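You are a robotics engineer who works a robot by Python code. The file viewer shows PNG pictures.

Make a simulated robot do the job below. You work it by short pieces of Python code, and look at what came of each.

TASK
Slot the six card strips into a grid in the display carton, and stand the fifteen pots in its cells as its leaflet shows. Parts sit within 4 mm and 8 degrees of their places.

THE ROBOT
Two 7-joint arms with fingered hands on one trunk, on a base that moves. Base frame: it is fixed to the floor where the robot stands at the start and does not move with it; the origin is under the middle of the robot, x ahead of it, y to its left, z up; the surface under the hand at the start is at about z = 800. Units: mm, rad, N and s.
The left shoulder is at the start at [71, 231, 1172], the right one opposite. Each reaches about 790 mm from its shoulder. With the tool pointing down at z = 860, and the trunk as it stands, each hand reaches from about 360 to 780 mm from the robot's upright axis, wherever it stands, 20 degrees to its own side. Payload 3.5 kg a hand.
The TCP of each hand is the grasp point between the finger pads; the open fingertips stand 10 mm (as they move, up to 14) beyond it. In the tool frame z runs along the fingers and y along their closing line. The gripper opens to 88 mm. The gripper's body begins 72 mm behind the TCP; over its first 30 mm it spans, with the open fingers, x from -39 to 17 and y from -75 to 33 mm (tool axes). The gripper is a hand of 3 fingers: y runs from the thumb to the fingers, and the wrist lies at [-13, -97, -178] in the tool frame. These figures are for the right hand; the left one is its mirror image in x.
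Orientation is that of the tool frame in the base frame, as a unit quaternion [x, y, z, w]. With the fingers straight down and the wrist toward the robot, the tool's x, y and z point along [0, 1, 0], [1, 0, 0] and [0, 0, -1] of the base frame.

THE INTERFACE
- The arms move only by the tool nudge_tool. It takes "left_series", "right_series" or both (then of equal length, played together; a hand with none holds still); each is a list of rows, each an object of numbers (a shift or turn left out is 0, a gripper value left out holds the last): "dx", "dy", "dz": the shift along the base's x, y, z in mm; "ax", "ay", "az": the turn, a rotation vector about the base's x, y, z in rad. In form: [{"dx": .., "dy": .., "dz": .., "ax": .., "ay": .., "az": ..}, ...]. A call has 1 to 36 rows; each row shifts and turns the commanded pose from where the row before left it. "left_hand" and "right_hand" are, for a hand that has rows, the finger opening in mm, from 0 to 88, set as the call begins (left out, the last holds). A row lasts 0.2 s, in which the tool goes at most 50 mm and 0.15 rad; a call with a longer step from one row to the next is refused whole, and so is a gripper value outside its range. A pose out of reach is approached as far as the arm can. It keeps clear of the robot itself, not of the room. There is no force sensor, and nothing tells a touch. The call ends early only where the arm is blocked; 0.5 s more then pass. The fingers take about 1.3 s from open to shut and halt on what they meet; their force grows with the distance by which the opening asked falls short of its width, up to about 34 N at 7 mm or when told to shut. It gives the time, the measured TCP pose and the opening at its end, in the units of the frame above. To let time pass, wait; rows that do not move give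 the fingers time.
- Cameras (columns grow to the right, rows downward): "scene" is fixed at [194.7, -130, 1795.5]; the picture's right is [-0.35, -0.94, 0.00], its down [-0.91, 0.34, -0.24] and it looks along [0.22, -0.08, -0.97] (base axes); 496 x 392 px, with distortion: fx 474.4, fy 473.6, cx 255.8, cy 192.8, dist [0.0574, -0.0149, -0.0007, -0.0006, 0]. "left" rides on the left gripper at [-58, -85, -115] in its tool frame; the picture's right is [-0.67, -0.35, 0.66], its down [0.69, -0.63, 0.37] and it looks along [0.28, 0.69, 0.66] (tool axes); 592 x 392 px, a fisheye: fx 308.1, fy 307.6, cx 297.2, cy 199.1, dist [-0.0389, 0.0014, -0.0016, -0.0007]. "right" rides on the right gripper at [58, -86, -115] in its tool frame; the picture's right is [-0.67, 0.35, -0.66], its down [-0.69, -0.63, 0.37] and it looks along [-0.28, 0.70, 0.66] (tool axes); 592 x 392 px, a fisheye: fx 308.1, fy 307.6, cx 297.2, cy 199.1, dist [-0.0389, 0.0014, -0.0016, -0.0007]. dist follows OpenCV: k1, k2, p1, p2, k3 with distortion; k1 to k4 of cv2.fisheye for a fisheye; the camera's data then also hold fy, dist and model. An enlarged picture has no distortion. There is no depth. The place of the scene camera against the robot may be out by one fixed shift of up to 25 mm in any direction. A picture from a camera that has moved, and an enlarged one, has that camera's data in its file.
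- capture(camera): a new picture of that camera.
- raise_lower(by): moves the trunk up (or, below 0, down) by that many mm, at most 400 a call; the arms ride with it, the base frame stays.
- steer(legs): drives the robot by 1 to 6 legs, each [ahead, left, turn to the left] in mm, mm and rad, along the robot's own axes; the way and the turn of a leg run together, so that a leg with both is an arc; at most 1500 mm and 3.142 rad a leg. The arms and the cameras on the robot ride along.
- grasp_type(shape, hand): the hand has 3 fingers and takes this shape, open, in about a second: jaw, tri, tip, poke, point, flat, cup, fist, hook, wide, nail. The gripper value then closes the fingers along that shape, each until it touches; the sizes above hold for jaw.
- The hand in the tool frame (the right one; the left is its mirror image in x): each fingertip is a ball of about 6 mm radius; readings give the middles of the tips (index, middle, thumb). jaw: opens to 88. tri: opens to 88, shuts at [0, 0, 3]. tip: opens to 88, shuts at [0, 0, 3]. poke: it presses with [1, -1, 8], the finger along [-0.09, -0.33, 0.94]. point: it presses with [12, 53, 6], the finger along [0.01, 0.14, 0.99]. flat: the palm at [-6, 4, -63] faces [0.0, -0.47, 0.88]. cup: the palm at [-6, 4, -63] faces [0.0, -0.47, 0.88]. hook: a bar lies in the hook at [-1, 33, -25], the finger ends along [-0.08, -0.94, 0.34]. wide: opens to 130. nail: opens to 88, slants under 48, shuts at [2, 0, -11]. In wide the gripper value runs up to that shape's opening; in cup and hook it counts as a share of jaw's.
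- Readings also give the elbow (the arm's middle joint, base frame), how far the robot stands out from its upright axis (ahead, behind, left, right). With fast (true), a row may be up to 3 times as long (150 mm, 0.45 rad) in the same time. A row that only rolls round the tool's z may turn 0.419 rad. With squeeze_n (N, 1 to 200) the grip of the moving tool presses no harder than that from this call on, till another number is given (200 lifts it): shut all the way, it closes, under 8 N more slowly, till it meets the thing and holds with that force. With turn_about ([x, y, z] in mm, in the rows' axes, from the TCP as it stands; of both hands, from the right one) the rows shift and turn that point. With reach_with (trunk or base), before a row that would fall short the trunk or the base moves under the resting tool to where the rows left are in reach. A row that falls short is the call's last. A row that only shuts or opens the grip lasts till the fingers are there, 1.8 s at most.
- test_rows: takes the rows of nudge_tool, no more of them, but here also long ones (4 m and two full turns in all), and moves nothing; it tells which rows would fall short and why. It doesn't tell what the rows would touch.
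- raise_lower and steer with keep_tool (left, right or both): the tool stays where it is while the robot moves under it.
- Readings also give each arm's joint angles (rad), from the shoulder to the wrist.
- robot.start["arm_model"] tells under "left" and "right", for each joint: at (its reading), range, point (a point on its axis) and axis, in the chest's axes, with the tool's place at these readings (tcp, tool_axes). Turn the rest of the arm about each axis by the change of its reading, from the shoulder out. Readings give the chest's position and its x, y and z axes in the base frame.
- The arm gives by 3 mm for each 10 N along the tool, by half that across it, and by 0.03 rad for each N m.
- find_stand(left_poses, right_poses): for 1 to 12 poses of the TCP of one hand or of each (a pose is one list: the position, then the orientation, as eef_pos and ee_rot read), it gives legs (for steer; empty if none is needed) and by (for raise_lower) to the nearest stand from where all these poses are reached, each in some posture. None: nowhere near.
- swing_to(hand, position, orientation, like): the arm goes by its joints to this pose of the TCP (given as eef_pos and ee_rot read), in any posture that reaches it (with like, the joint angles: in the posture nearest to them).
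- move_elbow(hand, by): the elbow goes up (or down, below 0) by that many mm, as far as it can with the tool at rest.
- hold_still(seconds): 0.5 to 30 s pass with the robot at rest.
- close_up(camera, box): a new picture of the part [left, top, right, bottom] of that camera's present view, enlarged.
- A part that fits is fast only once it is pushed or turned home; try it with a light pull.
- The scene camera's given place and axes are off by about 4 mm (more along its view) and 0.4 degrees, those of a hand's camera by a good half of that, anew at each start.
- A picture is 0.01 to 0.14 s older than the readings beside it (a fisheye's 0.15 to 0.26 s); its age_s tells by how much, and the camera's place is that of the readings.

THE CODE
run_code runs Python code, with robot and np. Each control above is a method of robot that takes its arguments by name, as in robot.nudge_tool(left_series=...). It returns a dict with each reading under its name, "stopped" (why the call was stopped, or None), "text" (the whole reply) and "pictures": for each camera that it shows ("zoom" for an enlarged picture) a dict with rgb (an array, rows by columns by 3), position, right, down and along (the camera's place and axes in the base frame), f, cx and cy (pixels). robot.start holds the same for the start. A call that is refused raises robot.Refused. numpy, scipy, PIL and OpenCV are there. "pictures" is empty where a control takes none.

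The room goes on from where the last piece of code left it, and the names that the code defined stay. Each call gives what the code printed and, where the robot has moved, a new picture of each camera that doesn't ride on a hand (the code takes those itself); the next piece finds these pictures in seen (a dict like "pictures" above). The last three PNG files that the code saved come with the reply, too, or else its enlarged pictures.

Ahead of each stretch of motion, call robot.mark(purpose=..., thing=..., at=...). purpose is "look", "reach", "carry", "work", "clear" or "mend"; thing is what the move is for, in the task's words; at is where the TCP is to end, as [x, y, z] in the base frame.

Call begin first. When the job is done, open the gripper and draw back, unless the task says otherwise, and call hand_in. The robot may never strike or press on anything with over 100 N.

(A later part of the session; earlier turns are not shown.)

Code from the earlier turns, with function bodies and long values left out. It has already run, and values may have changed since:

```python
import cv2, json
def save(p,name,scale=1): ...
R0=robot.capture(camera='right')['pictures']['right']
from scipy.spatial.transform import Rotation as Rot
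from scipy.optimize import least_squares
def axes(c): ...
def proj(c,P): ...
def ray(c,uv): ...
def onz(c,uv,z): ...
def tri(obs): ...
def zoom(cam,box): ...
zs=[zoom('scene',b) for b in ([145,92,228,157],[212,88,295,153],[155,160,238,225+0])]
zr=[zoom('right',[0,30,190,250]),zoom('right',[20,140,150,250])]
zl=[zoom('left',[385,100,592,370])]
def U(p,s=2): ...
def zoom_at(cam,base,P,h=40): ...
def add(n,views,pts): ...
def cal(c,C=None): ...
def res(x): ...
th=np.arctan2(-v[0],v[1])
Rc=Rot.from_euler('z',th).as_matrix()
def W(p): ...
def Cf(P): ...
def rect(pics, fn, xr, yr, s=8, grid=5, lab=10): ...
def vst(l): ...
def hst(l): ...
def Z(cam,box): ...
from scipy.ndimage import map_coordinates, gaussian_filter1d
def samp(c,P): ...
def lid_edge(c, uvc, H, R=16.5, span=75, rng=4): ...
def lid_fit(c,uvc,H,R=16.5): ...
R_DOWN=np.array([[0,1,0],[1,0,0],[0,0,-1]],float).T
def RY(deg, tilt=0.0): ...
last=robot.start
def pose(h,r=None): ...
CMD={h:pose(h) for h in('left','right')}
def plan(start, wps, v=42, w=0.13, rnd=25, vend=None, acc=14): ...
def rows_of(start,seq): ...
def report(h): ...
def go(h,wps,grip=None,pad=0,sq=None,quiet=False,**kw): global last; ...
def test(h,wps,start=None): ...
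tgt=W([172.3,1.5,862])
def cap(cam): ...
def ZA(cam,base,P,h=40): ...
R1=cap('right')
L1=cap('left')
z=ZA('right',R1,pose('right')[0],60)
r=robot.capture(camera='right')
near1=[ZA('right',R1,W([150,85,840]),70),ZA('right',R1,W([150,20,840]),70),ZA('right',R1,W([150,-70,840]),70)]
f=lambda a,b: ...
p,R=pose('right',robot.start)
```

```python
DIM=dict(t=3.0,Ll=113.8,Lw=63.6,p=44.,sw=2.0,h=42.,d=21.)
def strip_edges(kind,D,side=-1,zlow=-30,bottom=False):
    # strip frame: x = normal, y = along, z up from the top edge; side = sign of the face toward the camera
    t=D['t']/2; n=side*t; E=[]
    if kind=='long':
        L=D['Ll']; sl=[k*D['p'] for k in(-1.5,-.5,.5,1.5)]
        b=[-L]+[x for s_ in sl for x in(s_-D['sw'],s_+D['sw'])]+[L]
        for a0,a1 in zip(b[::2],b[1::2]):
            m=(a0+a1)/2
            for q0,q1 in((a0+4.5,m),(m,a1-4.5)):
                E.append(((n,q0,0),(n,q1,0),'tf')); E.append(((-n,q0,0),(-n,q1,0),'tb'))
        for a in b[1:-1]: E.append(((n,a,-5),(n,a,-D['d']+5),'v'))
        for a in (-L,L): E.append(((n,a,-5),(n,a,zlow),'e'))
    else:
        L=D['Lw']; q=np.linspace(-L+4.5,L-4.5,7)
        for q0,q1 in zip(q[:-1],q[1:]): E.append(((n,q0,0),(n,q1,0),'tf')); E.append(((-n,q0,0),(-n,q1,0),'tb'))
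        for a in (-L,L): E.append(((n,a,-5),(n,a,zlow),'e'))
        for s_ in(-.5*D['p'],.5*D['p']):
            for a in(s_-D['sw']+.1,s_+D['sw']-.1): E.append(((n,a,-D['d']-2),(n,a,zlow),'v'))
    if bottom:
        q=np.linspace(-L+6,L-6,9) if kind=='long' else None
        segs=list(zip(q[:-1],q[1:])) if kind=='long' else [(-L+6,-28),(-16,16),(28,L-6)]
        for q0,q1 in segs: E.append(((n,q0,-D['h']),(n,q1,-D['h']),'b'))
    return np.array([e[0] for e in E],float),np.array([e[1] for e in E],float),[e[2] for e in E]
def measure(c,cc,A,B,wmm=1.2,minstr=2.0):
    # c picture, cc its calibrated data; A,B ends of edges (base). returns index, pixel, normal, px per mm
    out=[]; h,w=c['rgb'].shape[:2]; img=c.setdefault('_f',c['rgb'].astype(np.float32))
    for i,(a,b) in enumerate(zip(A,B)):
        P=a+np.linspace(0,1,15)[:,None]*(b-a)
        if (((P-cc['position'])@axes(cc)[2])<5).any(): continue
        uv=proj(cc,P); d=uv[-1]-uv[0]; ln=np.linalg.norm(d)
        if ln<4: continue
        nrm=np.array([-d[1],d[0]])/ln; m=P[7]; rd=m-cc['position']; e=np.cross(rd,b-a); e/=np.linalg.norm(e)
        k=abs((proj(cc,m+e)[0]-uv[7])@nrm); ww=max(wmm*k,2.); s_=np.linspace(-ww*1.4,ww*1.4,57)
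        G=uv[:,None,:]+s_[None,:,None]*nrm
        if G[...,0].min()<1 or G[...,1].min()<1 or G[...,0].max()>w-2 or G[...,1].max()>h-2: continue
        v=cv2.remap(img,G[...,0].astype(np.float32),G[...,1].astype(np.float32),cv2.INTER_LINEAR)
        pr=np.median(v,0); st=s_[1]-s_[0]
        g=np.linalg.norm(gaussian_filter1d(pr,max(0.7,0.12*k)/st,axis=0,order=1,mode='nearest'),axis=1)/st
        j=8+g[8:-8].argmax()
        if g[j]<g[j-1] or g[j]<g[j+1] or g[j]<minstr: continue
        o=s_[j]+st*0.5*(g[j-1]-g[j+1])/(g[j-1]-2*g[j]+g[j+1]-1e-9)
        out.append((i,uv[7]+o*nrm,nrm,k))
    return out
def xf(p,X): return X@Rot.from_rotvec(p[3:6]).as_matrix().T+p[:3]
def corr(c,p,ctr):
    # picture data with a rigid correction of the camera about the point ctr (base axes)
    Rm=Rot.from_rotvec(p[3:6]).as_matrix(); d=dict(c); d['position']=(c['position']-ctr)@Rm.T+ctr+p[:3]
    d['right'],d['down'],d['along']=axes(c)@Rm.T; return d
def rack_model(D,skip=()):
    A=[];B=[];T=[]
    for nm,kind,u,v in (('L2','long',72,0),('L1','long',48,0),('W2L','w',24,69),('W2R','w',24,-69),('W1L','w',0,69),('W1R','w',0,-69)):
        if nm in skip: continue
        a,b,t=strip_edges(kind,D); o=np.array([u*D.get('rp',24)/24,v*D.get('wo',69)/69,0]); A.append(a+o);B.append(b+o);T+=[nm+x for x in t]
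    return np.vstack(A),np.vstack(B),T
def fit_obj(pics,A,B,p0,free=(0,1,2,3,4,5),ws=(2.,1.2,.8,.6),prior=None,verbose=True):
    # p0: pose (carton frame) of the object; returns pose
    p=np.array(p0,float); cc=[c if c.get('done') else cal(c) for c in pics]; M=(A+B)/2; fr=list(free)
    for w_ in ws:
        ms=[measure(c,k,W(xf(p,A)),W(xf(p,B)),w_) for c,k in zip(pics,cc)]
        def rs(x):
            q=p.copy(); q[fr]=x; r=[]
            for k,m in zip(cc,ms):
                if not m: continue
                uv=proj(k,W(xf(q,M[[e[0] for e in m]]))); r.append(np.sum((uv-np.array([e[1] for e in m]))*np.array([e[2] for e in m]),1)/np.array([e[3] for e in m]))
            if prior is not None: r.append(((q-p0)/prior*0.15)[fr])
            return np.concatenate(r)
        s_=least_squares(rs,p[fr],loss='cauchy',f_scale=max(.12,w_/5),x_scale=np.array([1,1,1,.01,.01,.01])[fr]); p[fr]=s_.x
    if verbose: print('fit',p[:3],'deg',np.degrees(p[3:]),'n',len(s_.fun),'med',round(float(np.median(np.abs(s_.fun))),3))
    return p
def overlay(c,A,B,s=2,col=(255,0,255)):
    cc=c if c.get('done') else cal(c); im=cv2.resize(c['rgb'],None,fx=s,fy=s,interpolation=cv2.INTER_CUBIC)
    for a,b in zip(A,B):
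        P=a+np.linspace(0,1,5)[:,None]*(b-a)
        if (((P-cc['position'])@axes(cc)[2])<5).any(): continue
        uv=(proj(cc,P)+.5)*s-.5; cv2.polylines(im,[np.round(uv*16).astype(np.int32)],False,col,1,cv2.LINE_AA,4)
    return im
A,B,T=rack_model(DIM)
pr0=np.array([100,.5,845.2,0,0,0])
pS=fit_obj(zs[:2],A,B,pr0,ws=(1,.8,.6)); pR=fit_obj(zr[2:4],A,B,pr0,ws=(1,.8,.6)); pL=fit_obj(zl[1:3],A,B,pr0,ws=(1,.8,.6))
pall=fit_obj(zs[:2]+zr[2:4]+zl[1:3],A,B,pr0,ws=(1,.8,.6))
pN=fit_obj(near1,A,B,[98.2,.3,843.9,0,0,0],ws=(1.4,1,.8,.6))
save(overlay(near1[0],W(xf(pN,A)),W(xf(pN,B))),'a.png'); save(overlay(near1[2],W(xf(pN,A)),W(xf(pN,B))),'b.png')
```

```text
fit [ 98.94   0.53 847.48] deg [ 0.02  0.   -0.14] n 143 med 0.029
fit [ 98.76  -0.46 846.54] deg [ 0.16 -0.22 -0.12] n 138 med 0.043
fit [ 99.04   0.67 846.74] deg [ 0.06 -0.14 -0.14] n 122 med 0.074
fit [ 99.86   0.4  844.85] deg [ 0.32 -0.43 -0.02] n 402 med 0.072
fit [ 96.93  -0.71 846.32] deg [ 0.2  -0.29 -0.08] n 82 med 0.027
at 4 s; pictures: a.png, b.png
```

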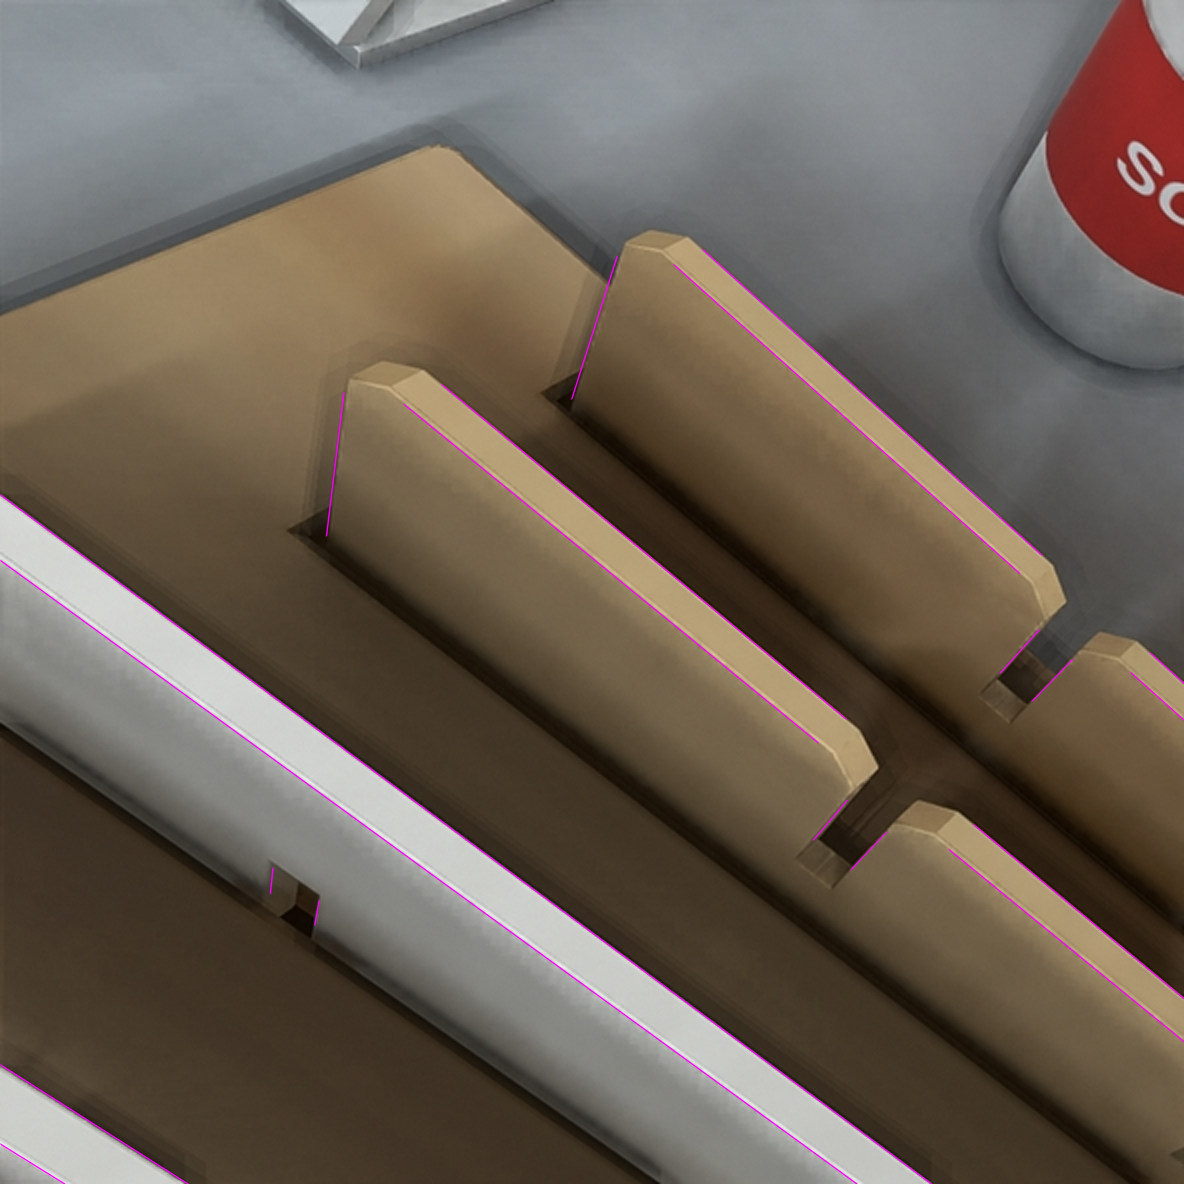

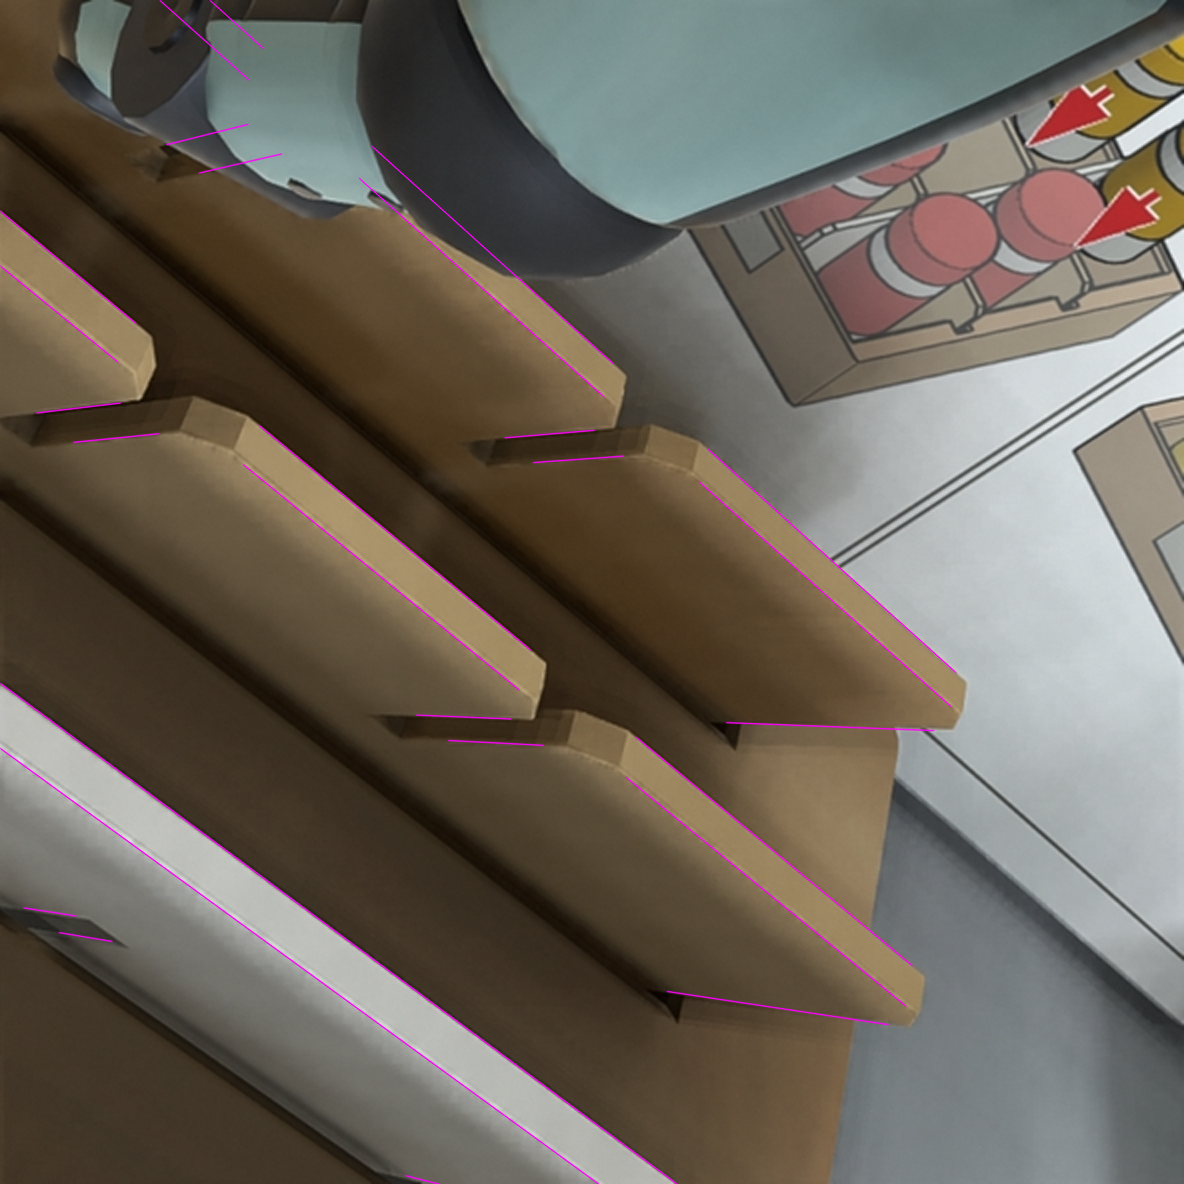

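```python
np.set_printoptions(precision=3)
ms=[]
for c,r_ in ((R0,robot.start),(R1,last)):
    p,R=pose('right',r_); ms.append(((c['position']-p)@R.as_matrix(), axes(c)@R.as_matrix())); print(ms[-1])
print([cap('right')['position'] for i in range(3)])
ztip=ZA('right',R1,pose('right')[0],60)
MOUNT={'R':(np.array([58,-85.7,-115.]),Rot.from_matrix([m[1] for m in ms]).mean().as_matrix())}
def toolcam(c,k='R'):
    d=dict(c); d['position']=MOUNT[k][0]; d['right'],d['down'],d['along']=MOUNT[k][1]; return d
def draw_tips(c,tips,k='R',r=6.,s=2):
    cc=toolcam(c,k); im=cv2.resize(c['rgb'],None,fx=s,fy=s,interpolation=cv2.INTER_CUBIC)
    im=(255*(im/255.)**.6).astype(np.uint8)
    for t in np.array(tips):
        d=t-cc['position']; d/=np.linalg.norm(d); e=np.cross(d,[0,0,1]); e/=np.linalg.norm(e); g=np.cross(d,e)
        a=np.linspace(0,2*np.pi,40); uv=(proj(cc,t+r*(np.outer(np.cos(a),e)+np.outer(np.sin(a),g)))+.5)*s-.5
        cv2.polylines(im,[np.round(uv*16).astype(np.int32)],False,(255,0,255),1,cv2.LINE_AA,4)
    return im
save(draw_tips(ztip,last['right_fingertips']),'a.png')
zo=ZA('right',R0,onz(R0,[[300,195]],1100)[0],40) if False else None
save(draw_tips(R0,robot.start['right_fingertips'],s=3)[450:1176,600:1300],'b.png')
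np.set_printoptions(precision=2)
```

```text
(array([  57.424,  -86.424, -114.294]), array([[-0.669,  0.347, -0.657],
       [-0.686, -0.628,  0.367],
       [-0.286,  0.697,  0.658]]))
(array([  58.385,  -85.241, -115.544]), array([[-0.67 ,  0.349, -0.655],
       [-0.685, -0.631,  0.365],
       [-0.286,  0.693,  0.662]]))
[array([ 539.5, -109.1,  979.5]), array([ 539.5, -109.1,  979.5]), array([ 539.5, -109.1,  979.5])]
at 4 s; pictures: a.png, b.png
```

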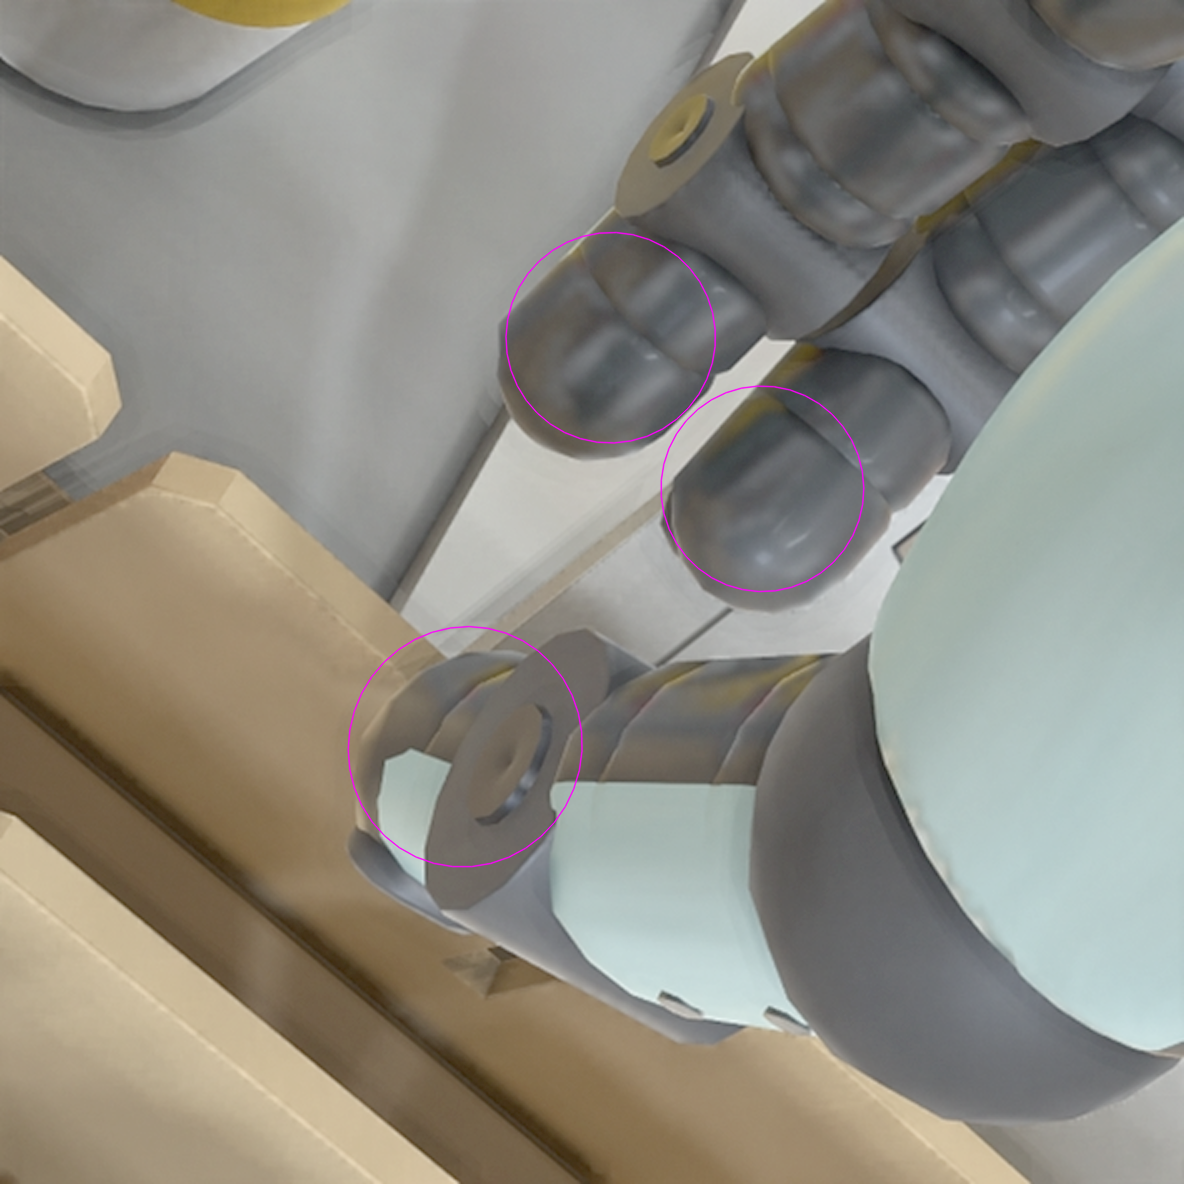

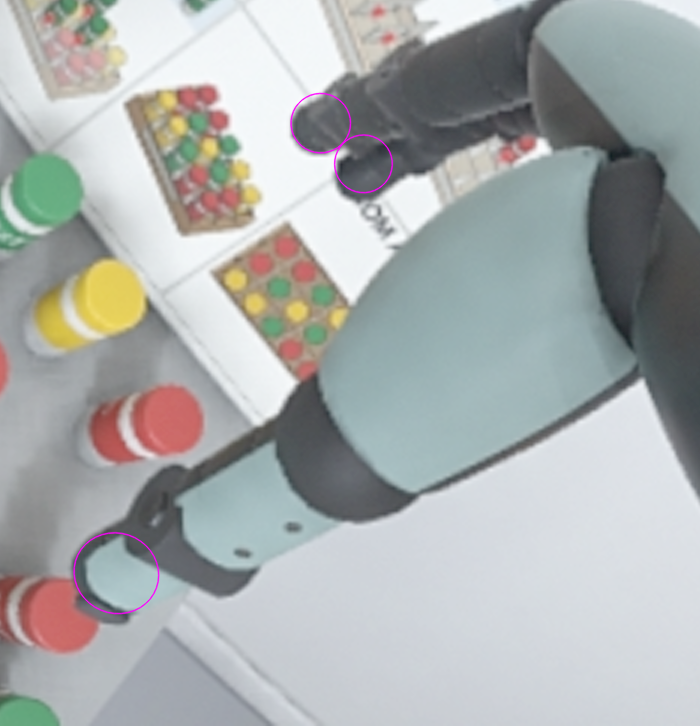

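```python
cc=toolcam(ztip)
def onx(cc,uv,x):
    d=ray(cc,uv); return cc['position']+d*((x-cc['position'][0])/d[:,0])[:,None]
for nm,px,x in (('thumb pin',(512,762),8),('thumb knuckle out',(435,905),7),('knuckle in',(590,632),7),('nail',(352,850),3),('thumb mid out',(560,925),5),('thumb up out',(700,1040),3),('index pin',(680,128),12),('idx knuckle a',(622,210),11.5),('idx knuckle b',(748,57),11.5)):
    print(nm,onx(cc,[U(np.array(px)+[0,-18])],x)[0])
```

```text
thumb pin [  8.   -23.48 -16.07]
thumb knuckle out [  7.   -29.72 -13.62]
knuckle in [  7.   -15.09 -15.28]
nail [  3.   -19.9    5.36]
thumb mid out [  5.   -30.66 -20.7 ]
thumb up out [  3.   -36.23 -30.59]
index pin [12.   19.65 -7.45]
idx knuckle a [11.5  14.6  -4.76]
idx knuckle b [11.5  25.08 -9.88]
at 4 s; pictures: none, as the robot has not moved
```

```python
go('right',[(W([171.6,1.0,841]),RY(0),12)],grip=9,acc=8)
def near(cam,pts,h=70):
    b=cap(cam); return b,[ZA(cam,b,W(p),h) for p in pts]
R2,near2=near('right',[[150,85,840],[160,10,840],[150,-70,840]])
pN2=fit_obj(near2,A,B,pN,ws=(2,1.4,1,.8,.6))
print(last['right_fingertips'])
p,R=pose('right'); print((R2['position']-p)@R.as_matrix())
save(ZA('right',R2,p,60),'a.png',2)
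```

```text
3 rows right at [170.07   1.81 842.8 ] off [-1.53  0.81  1.8 ] rot off deg [ 0.1  -0.23  0.27] gap 9.0 t 5.3
fit [ 98.06  -1.47 843.31] deg [ 0.41 -2.89  0.04] n 64 med 0.139
[[4.7, 9.8, 4.0], [-9.7, 9.8, 3.3], [0.0, -11.3, 2.1]]
[  57.05  -85.29 -114.95]
at 5 s; pictures: scene, a.png
```

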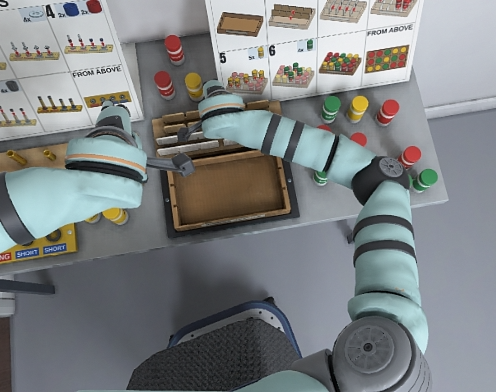

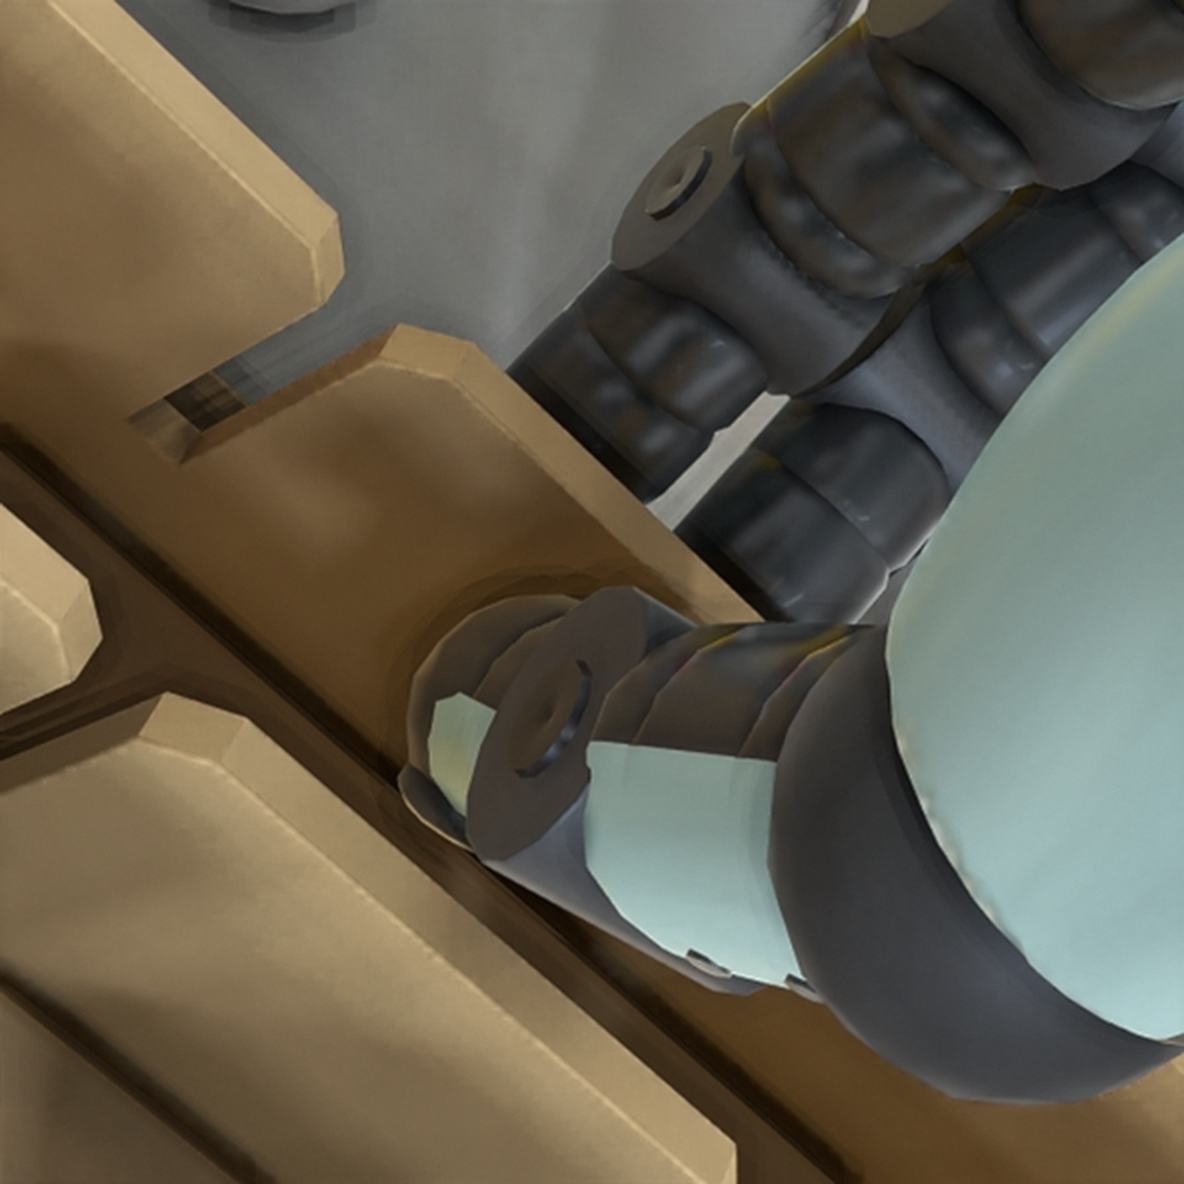

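```python
def multi_fit(pics,A,B,p0,offs=(-1.5,0,1.5),ax=(0,),**kw):
    best=None
    import itertools
    for o in itertools.product(offs,repeat=len(ax)):
        q=np.array(p0,float); q[list(ax)]+=o
        try: p=fit_obj(pics,A,B,q,verbose=False,**kw)
        except Exception as e: continue
        sc=score(pics,A,B,p)
        if best is None or sc>best[0]: best=(sc,p)
    print('fit',best[1][:3],'deg',np.degrees(best[1][3:]),'inliers',best[0]); return best[1]
def score(pics,A,B,p,tol=.2):
    n=0; M=(A+B)/2
    for c in pics:
        k=c if c.get('done') else cal(c); m=measure(c,k,W(xf(p,A)),W(xf(p,B)),.6)
        if m:
            uv=proj(k,W(xf(p,M[[e[0] for e in m]]))); r=np.sum((uv-np.array([e[1] for e in m]))*np.array([e[2] for e in m]),1)/np.array([e[3] for e in m]); n+=int((np.abs(r)<tol).sum())
    return n
pN2=multi_fit(near2,A,B,pN,ax=(0,1),ws=(1.2,.8,.6))
save(overlay(near2[0],W(xf(pN2,A)),W(xf(pN2,B))),'a.png')
print(Cf(R2['position']),Cf(R1['position']))
```

```text
fit [ 97.77  -1.81 843.45] deg [ 1.09 -3.1   0.52] inliers 42
[ 84.04  58.24 957.5 ] [ 84.44  59.34 979.5 ]
at 5 s; pictures: a.png
```

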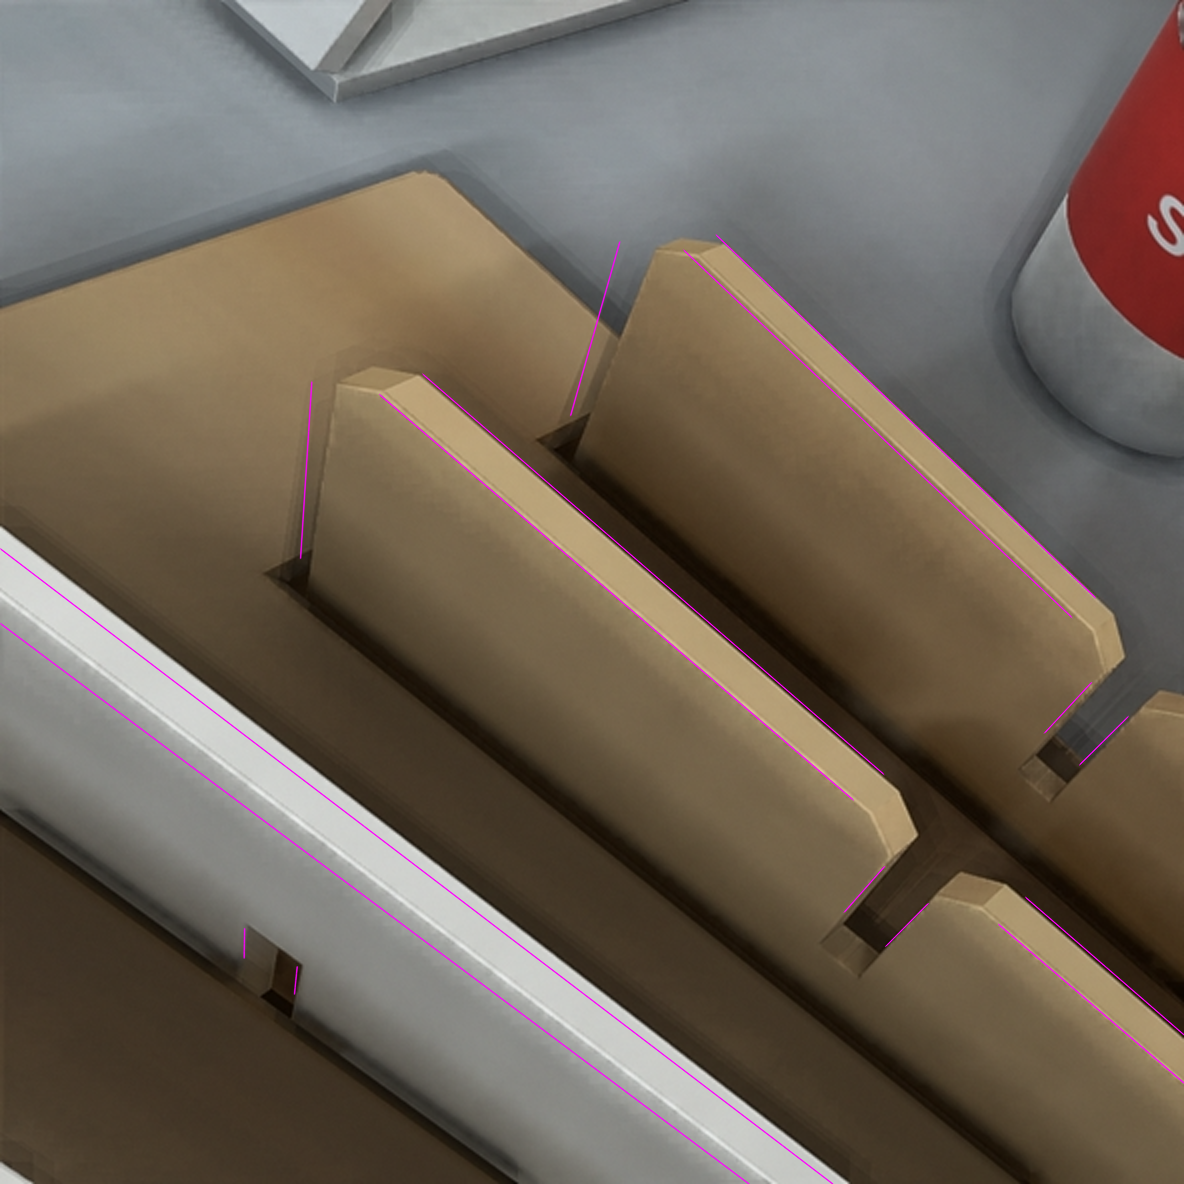

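```python
import itertools
def grads(c):
    if '_g' not in c:
        im=cv2.GaussianBlur(np.sqrt(c['rgb'].astype(np.float32)+8)*12,(0,0),1.6)
        c['_g']=(cv2.Sobel(im,cv2.CV_32F,1,0)/8,cv2.Sobel(im,cv2.CV_32F,0,1)/8)
    return c['_g']
def coarse(pics,A,B,p0,rng=(4,4,4,0,0,0),step=(.5,.5,.5,.005,.005,.005),top=1):
    p0=np.array(p0,float); axs=[np.arange(-r,r+1e-9,s_) if r else np.zeros(1) for r,s_ in zip(rng,step)]
    G=np.stack(np.meshgrid(*axs,indexing='ij'),-1).reshape(-1,6); sc=np.zeros(len(G))
    X=np.vstack([A+(B-A)*t for t in(.2,.5,.8)]); Dd=np.vstack([B-A]*3); Dd=Dd/np.linalg.norm(Dd,axis=1,keepdims=True)
    for c in pics:
        k=c if c.get('done') else cal(c); gx,gy=grads(c); h,w=gx.shape[:2]
        P=W(xf(p0,X)); uv=proj(k,P); ok=(((P-k['position'])@axes(k)[2])>5)&(uv[:,0]>0)&(uv[:,0]<w)&(uv[:,1]>0)&(uv[:,1]<h)
        if ok.sum()==0: continue
        d=proj(k,W(xf(p0,X+Dd*.5)))-uv; n=np.c_[-d[:,1],d[:,0]]/np.linalg.norm(d,axis=1,keepdims=True)
        J=np.stack([(proj(k,W(xf(p0+np.eye(6)[j]*e,X)))-uv)/e for j,e in enumerate((.5,.5,.5,.002,.002,.002))],-1)[ok]
        uv=uv[ok]; n=n[ok].astype(np.float32)
        for i in range(0,len(G),8000):
            Q=(uv[None]+np.einsum('nij,gj->gni',J,G[i:i+8000])).astype(np.float32)
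            a=cv2.remap(gx,Q[...,0],Q[...,1],cv2.INTER_LINEAR); b=cv2.remap(gy,Q[...,0],Q[...,1],cv2.INTER_LINEAR)
            g=np.linalg.norm(a*n[None,:,0,None]+b*n[None,:,1,None],axis=-1); t=np.linalg.norm(-a*n[None,:,1,None]+b*n[None,:,0,None],axis=-1)
            sc[i:i+8000]+=np.tanh(np.maximum(g-t,0)/4).sum(1)
    o=np.argsort(-sc)[:top]; return p0+G[o]
def locate(pics,A,B,p0,rng=(4,4,4,0,0,0),step=(.5,.5,.5,.005,.005,.005),free=(0,1,2,3,4,5),prior=np.array([5,5,5,.02,.02,.02]),top=3,name=''):
    best=None
    for q in coarse(pics,A,B,p0,rng,step,top):
        p=fit_obj(pics,A,B,q,free=free,ws=(.9,.7,.5),prior=prior,verbose=False); sc=score(pics,A,B,p)
        if best is None or sc>best[0]: best=(sc,p)
    print(name,'fit',best[1][:3],'deg',np.degrees(best[1][3:]),'inliers',best[0]); return best[1]
pN2=locate(near2,A,B,pN)
save(overlay(near2[0],W(xf(pN2,A)),W(xf(pN2,B))),'a.png')
def in_tool(p,c,k='R'):
    # object pose as seen by camera c -> origin and axes in the tool frame (nominal mount)
    cc=cal(c); Ac=axes(cc); o=Ac@(W(p[:3])-cc['position']); Ro=Ac@Rc@Rot.from_rotvec(p[3:]).as_matrix()
    return MOUNT[k][0]+o@MOUNT[k][1], MOUNT[k][1].T@Ro
for p_,c_ in ((pN,R1),(pN2,R2)):
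    q=p_.copy(); q[:3]=xf(p_,np.array([[72.,0,0]]))[0]; print(in_tool(q,c_))
```

```text
fit [ 98.37  -1.25 844.56] deg [ 0.07 -0.14 -0.01] inliers 49
(array([-2.92, -1.86, 18.35]), array([[-0.01,  1.  ,  0.  ],
       [ 1.  ,  0.01, -0.  ],
       [-0.  ,  0.  , -1.  ]]))
(array([-2.17, -0.04, -1.59]), array([[-0.01,  1.  ,  0.  ],
       [ 1.  ,  0.01,  0.  ],
       [ 0.  ,  0.  , -1.  ]]))
at 5 s; pictures: a.png
```

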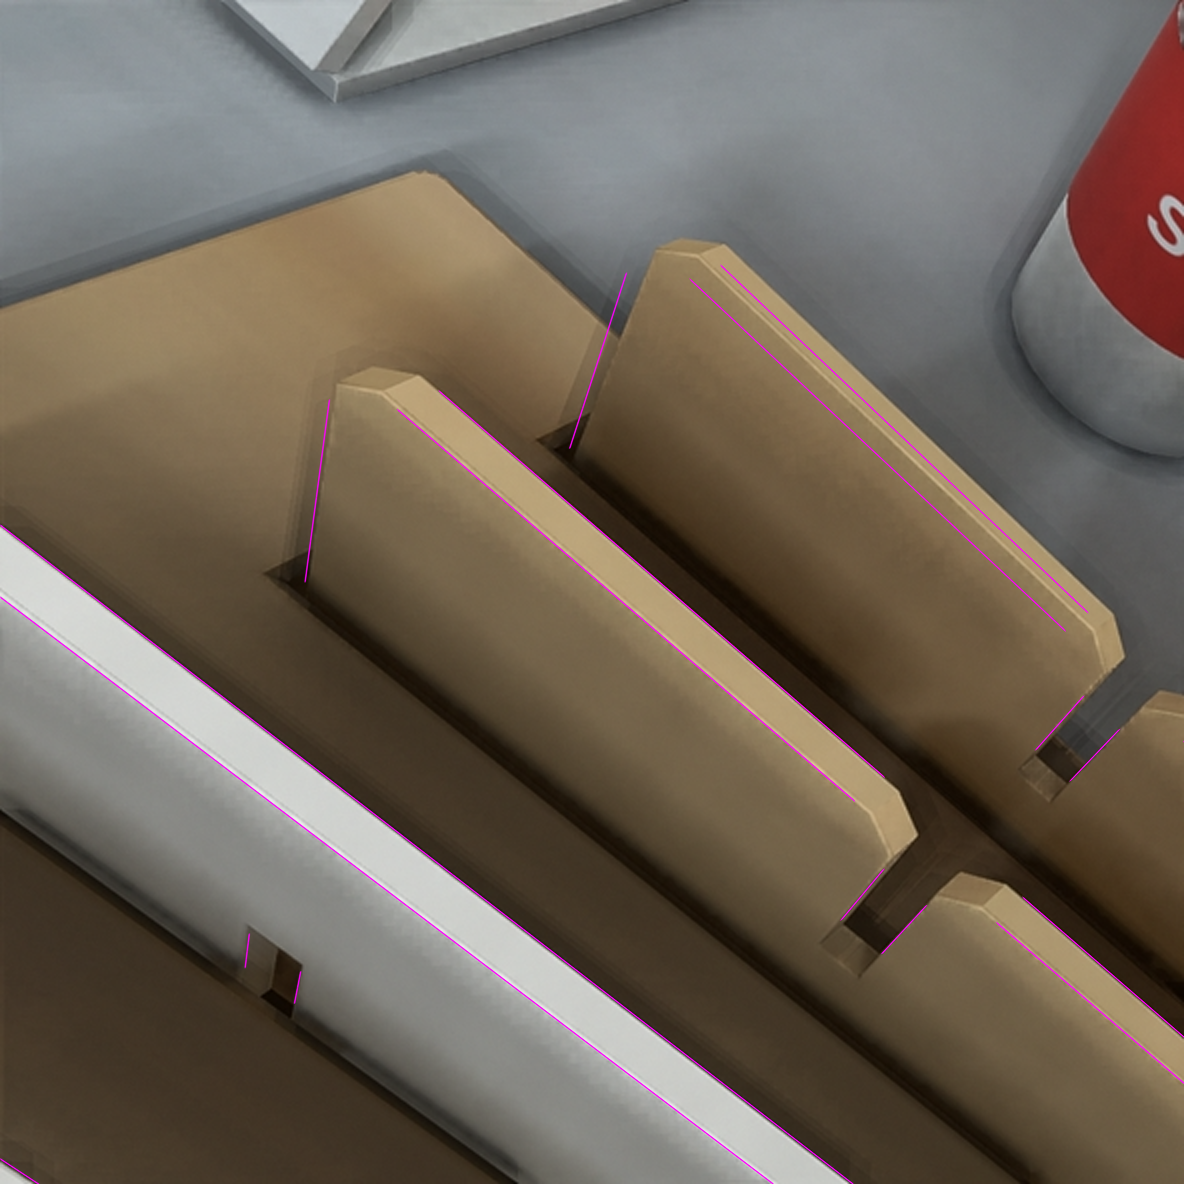

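```python
Al,Bl,Tl=strip_edges('long',DIM)
q=pN2.copy(); q[:3]=xf(pN2,np.array([[72.,0,0]]))[0]
pq=locate(near2,Al,Bl,q,rng=(4,0,0,0,.1,0),step=(.3,1,1,1,.02,1),prior=np.array([5,1,.3,.003,.1,.01]))
print(in_tool(pq,R2))
q1=pN2.copy(); q1[:3]=xf(pN2,np.array([[48.,0,0]]))[0]
pq1=locate(near2,Al,Bl,q1,rng=(4,0,0,0,.1,0),step=(.3,1,1,1,.02,1),prior=np.array([5,1,.3,.003,.1,.01]))
save(overlay(near2[1],W(xf(pq,Al)),W(xf(pq,Bl))),'a.png')
save(overlay(near2[2],W(xf(pq,Al)),W(xf(pq,Bl))),'b.png')
```

```text
fit [171.72  -1.41 844.81] deg [ 0.11  0.83 -0.21] inliers 24
(array([-2.32,  1.32, -1.65]), array([[-0.01,  1.  ,  0.  ],
       [ 1.  ,  0.01,  0.02],
       [ 0.02,  0.  , -1.  ]]))
 fit [146.42  -1.29 844.64] deg [-0.05 -0.29 -0.08] inliers 27
at 5 s; pictures: a.png, b.png
```

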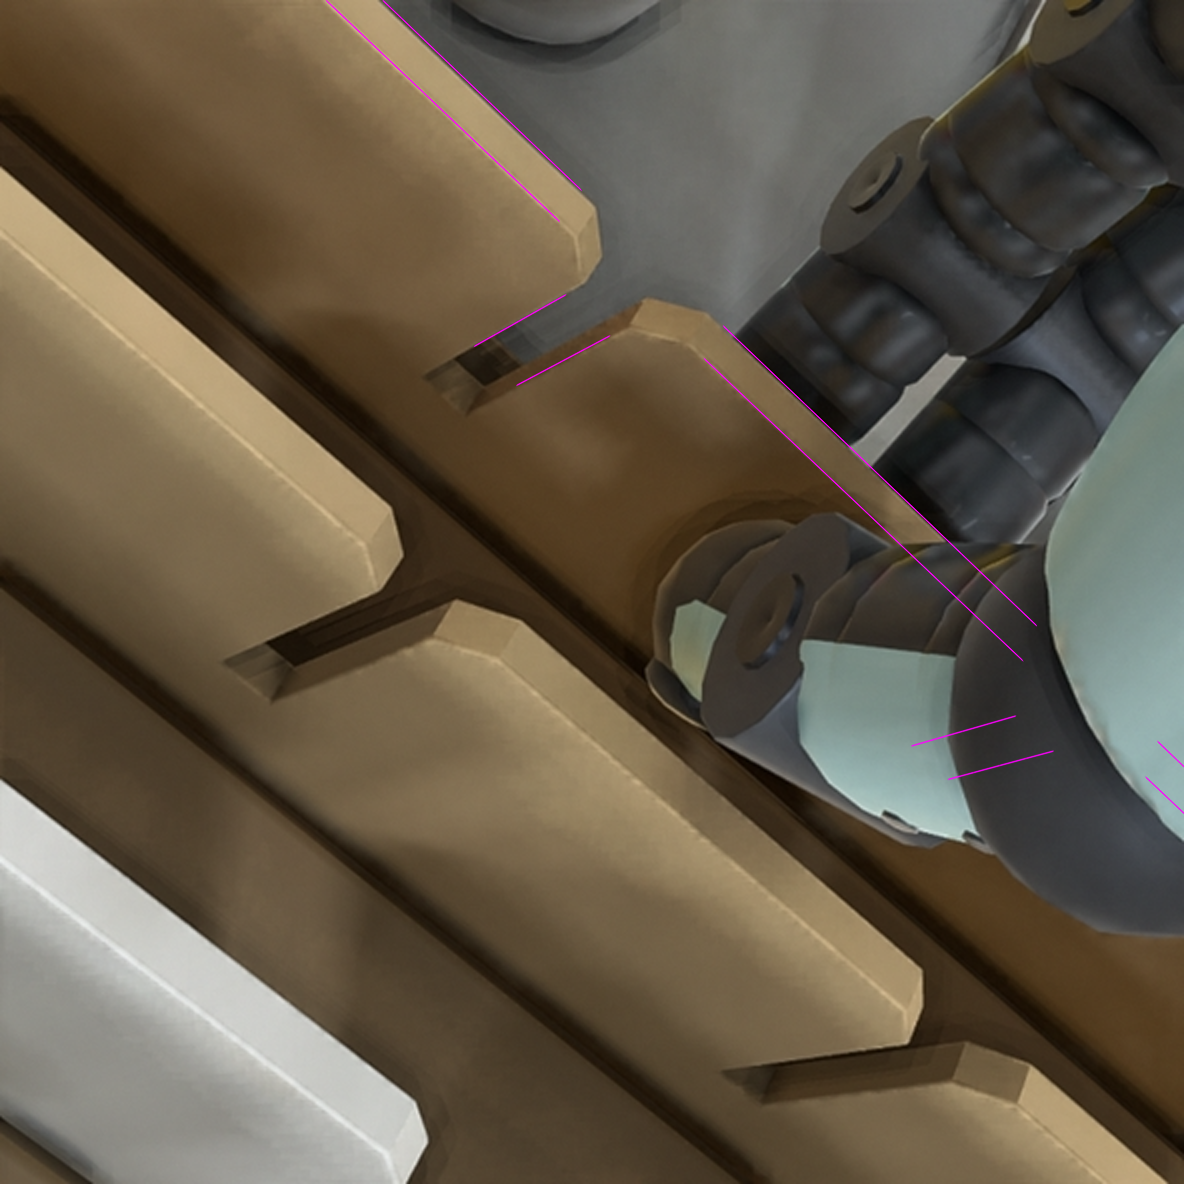

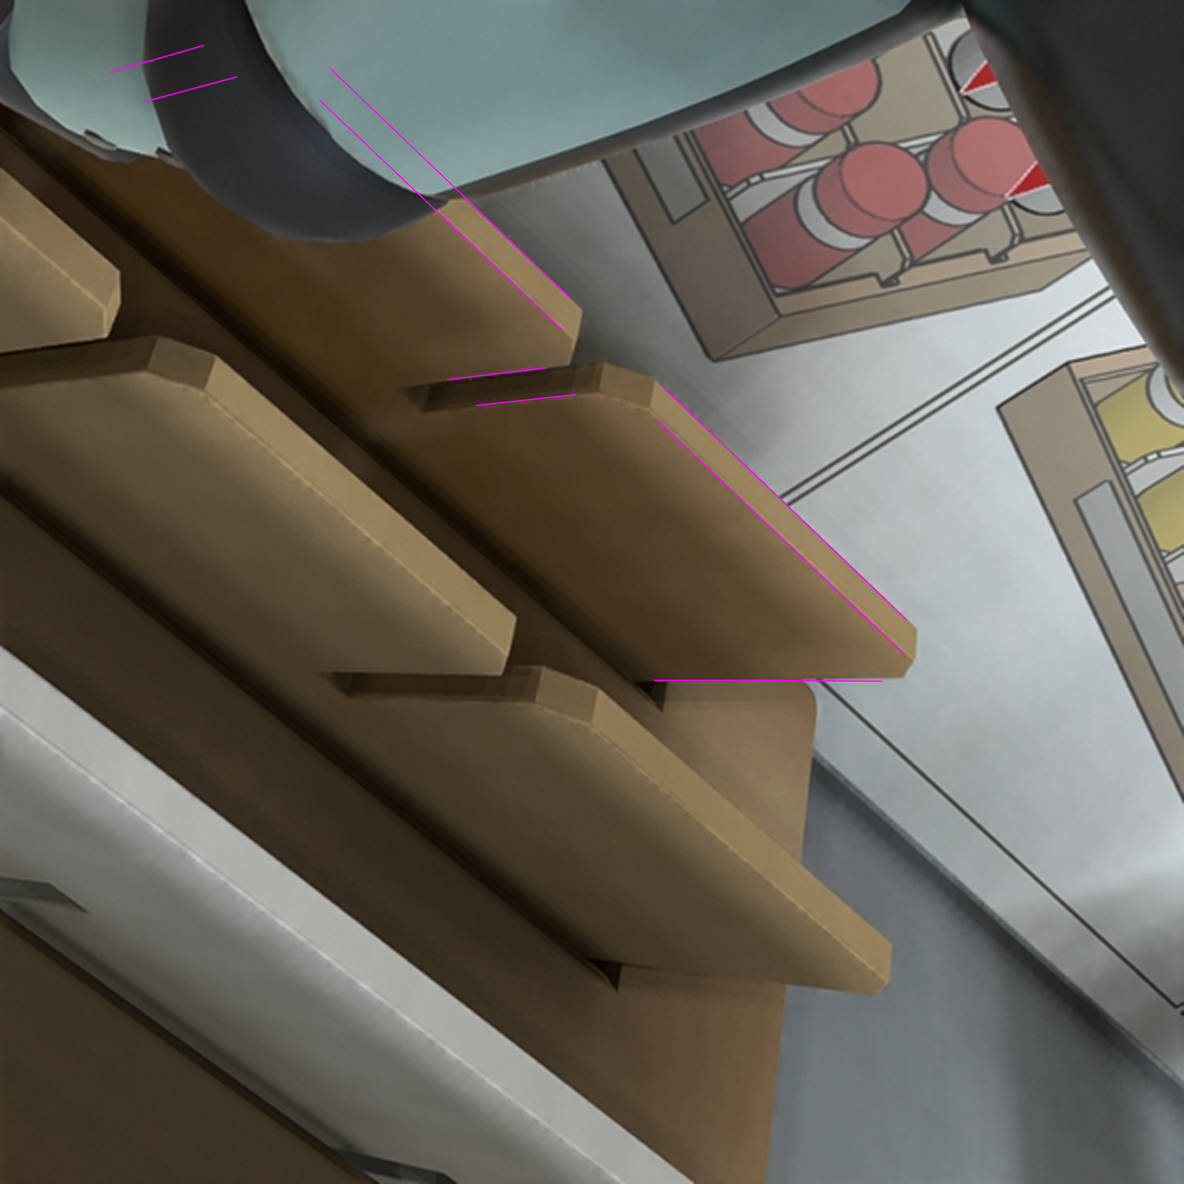

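```python
CMD['right']=(CMD['right'][0]+Rc@np.array([-1.7,.4,2.0]),Rot.from_rotvec(Rc@np.radians([.1,-.2,.27]))*CMD['right'][1])
go('right',[(W([170.4,1.2,840.5]),RY(0))])
go('right',[],grip=0,pad=1)
print(last['right_fingertips'])
R3,near3=near('right',[[150,85,840],[160,10,840],[150,-70,840]])
pq=locate(near3,Al,Bl,pq,rng=(4,2,2,0,.1,0),step=(.4,.5,.5,1,.025,1),prior=np.array([5,3,3,.01,.1,.02]))
o,M=in_tool(pq,R3); print(o,np.degrees(Rot.from_matrix(M@R_DOWN).as_rotvec()))
save(overlay(near3[1],W(xf(pq,Al)),W(xf(pq,Bl))),'a.png')
```

```text
1 rows right at [169.66   1.32 841.3 ] off [-0.74  0.12  0.8 ] rot off deg [-0.34  0.13 -0.46] gap 9.4 t 6.0
1 rows right at [169.68   1.22 841.3 ] off [-0.72  0.02  0.8 ] rot off deg [-0.48 -0.05 -0.46] gap 0.2 t 6.9
[[5.1, 3.5, 3.2], [-8.7, 5.0, 2.9], [0.5, -5.3, 1.7]]
 fit [170.39  -1.34 846.57] deg [ 0.09  0.   -0.01] inliers 26
[-2.81 -0.42 -4.22] [ 0.22  0.38 -0.07]
at 7 s; pictures: scene, a.png
```

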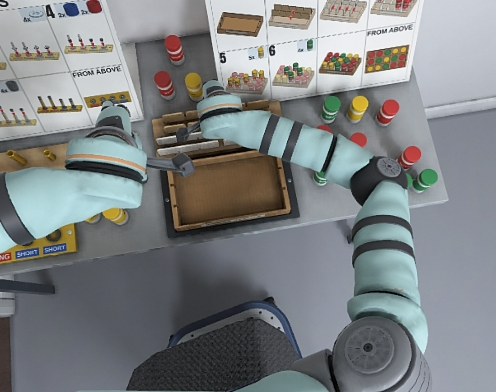

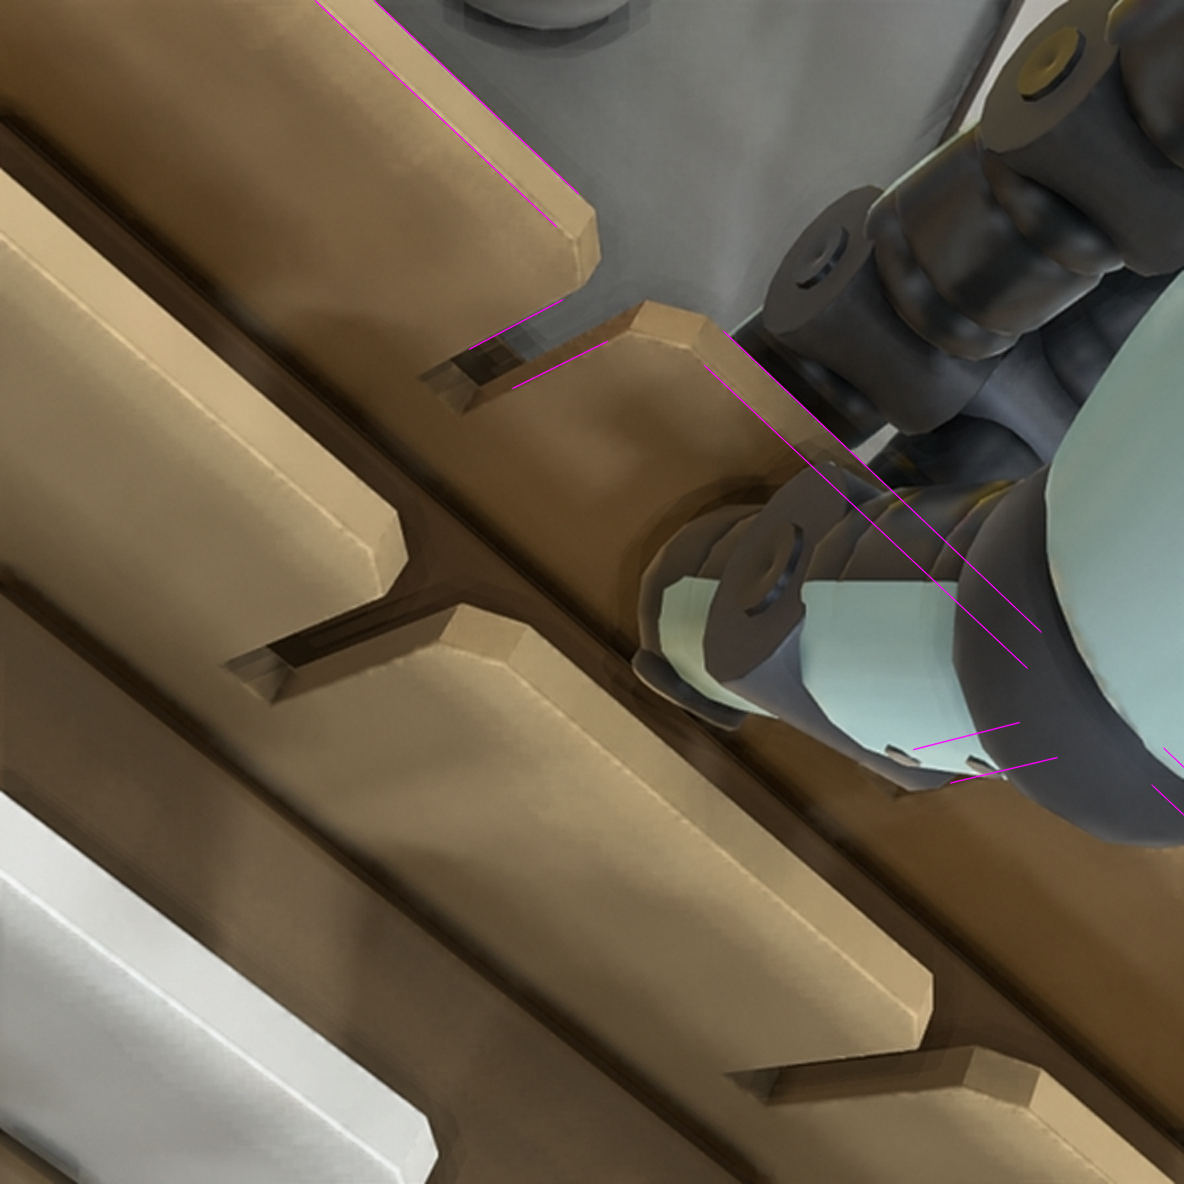

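```python
robot.mark(purpose='carry',thing='rear long card strip into the rear grooves',at=list(W([21.5,2,840])))
go('right',[(W([170.2,1.2,860]),RY(0),14),(W([170.2,1.2,905]),RY(0),30),(W([21,2,905]),RY(0),42),(W([21,2,884]),RY(0),15)],rnd=16)
R4,near4=near('right',[[22,100,860],[22,30,865],[22,-85,855]])
save(R4,'a.png',2)
S4=cap('scene'); sz4=[ZA('scene',S4,W([15,105,850]),33),ZA('scene',S4,W([15,-105,850]),33)]
save(hst([z['rgb'] for z in sz4]),'b.png',1.5)
save(near4[0],'c.png',2)
```

```text
9 rows right at [ 21.55   1.39 883.4 ] off [ 0.55 -0.61 -0.6 ] rot off deg [-0.27  0.22 -0.46] gap 0.2 t 9.1
at 9 s; pictures: scene, a.png, b.png, c.png
```

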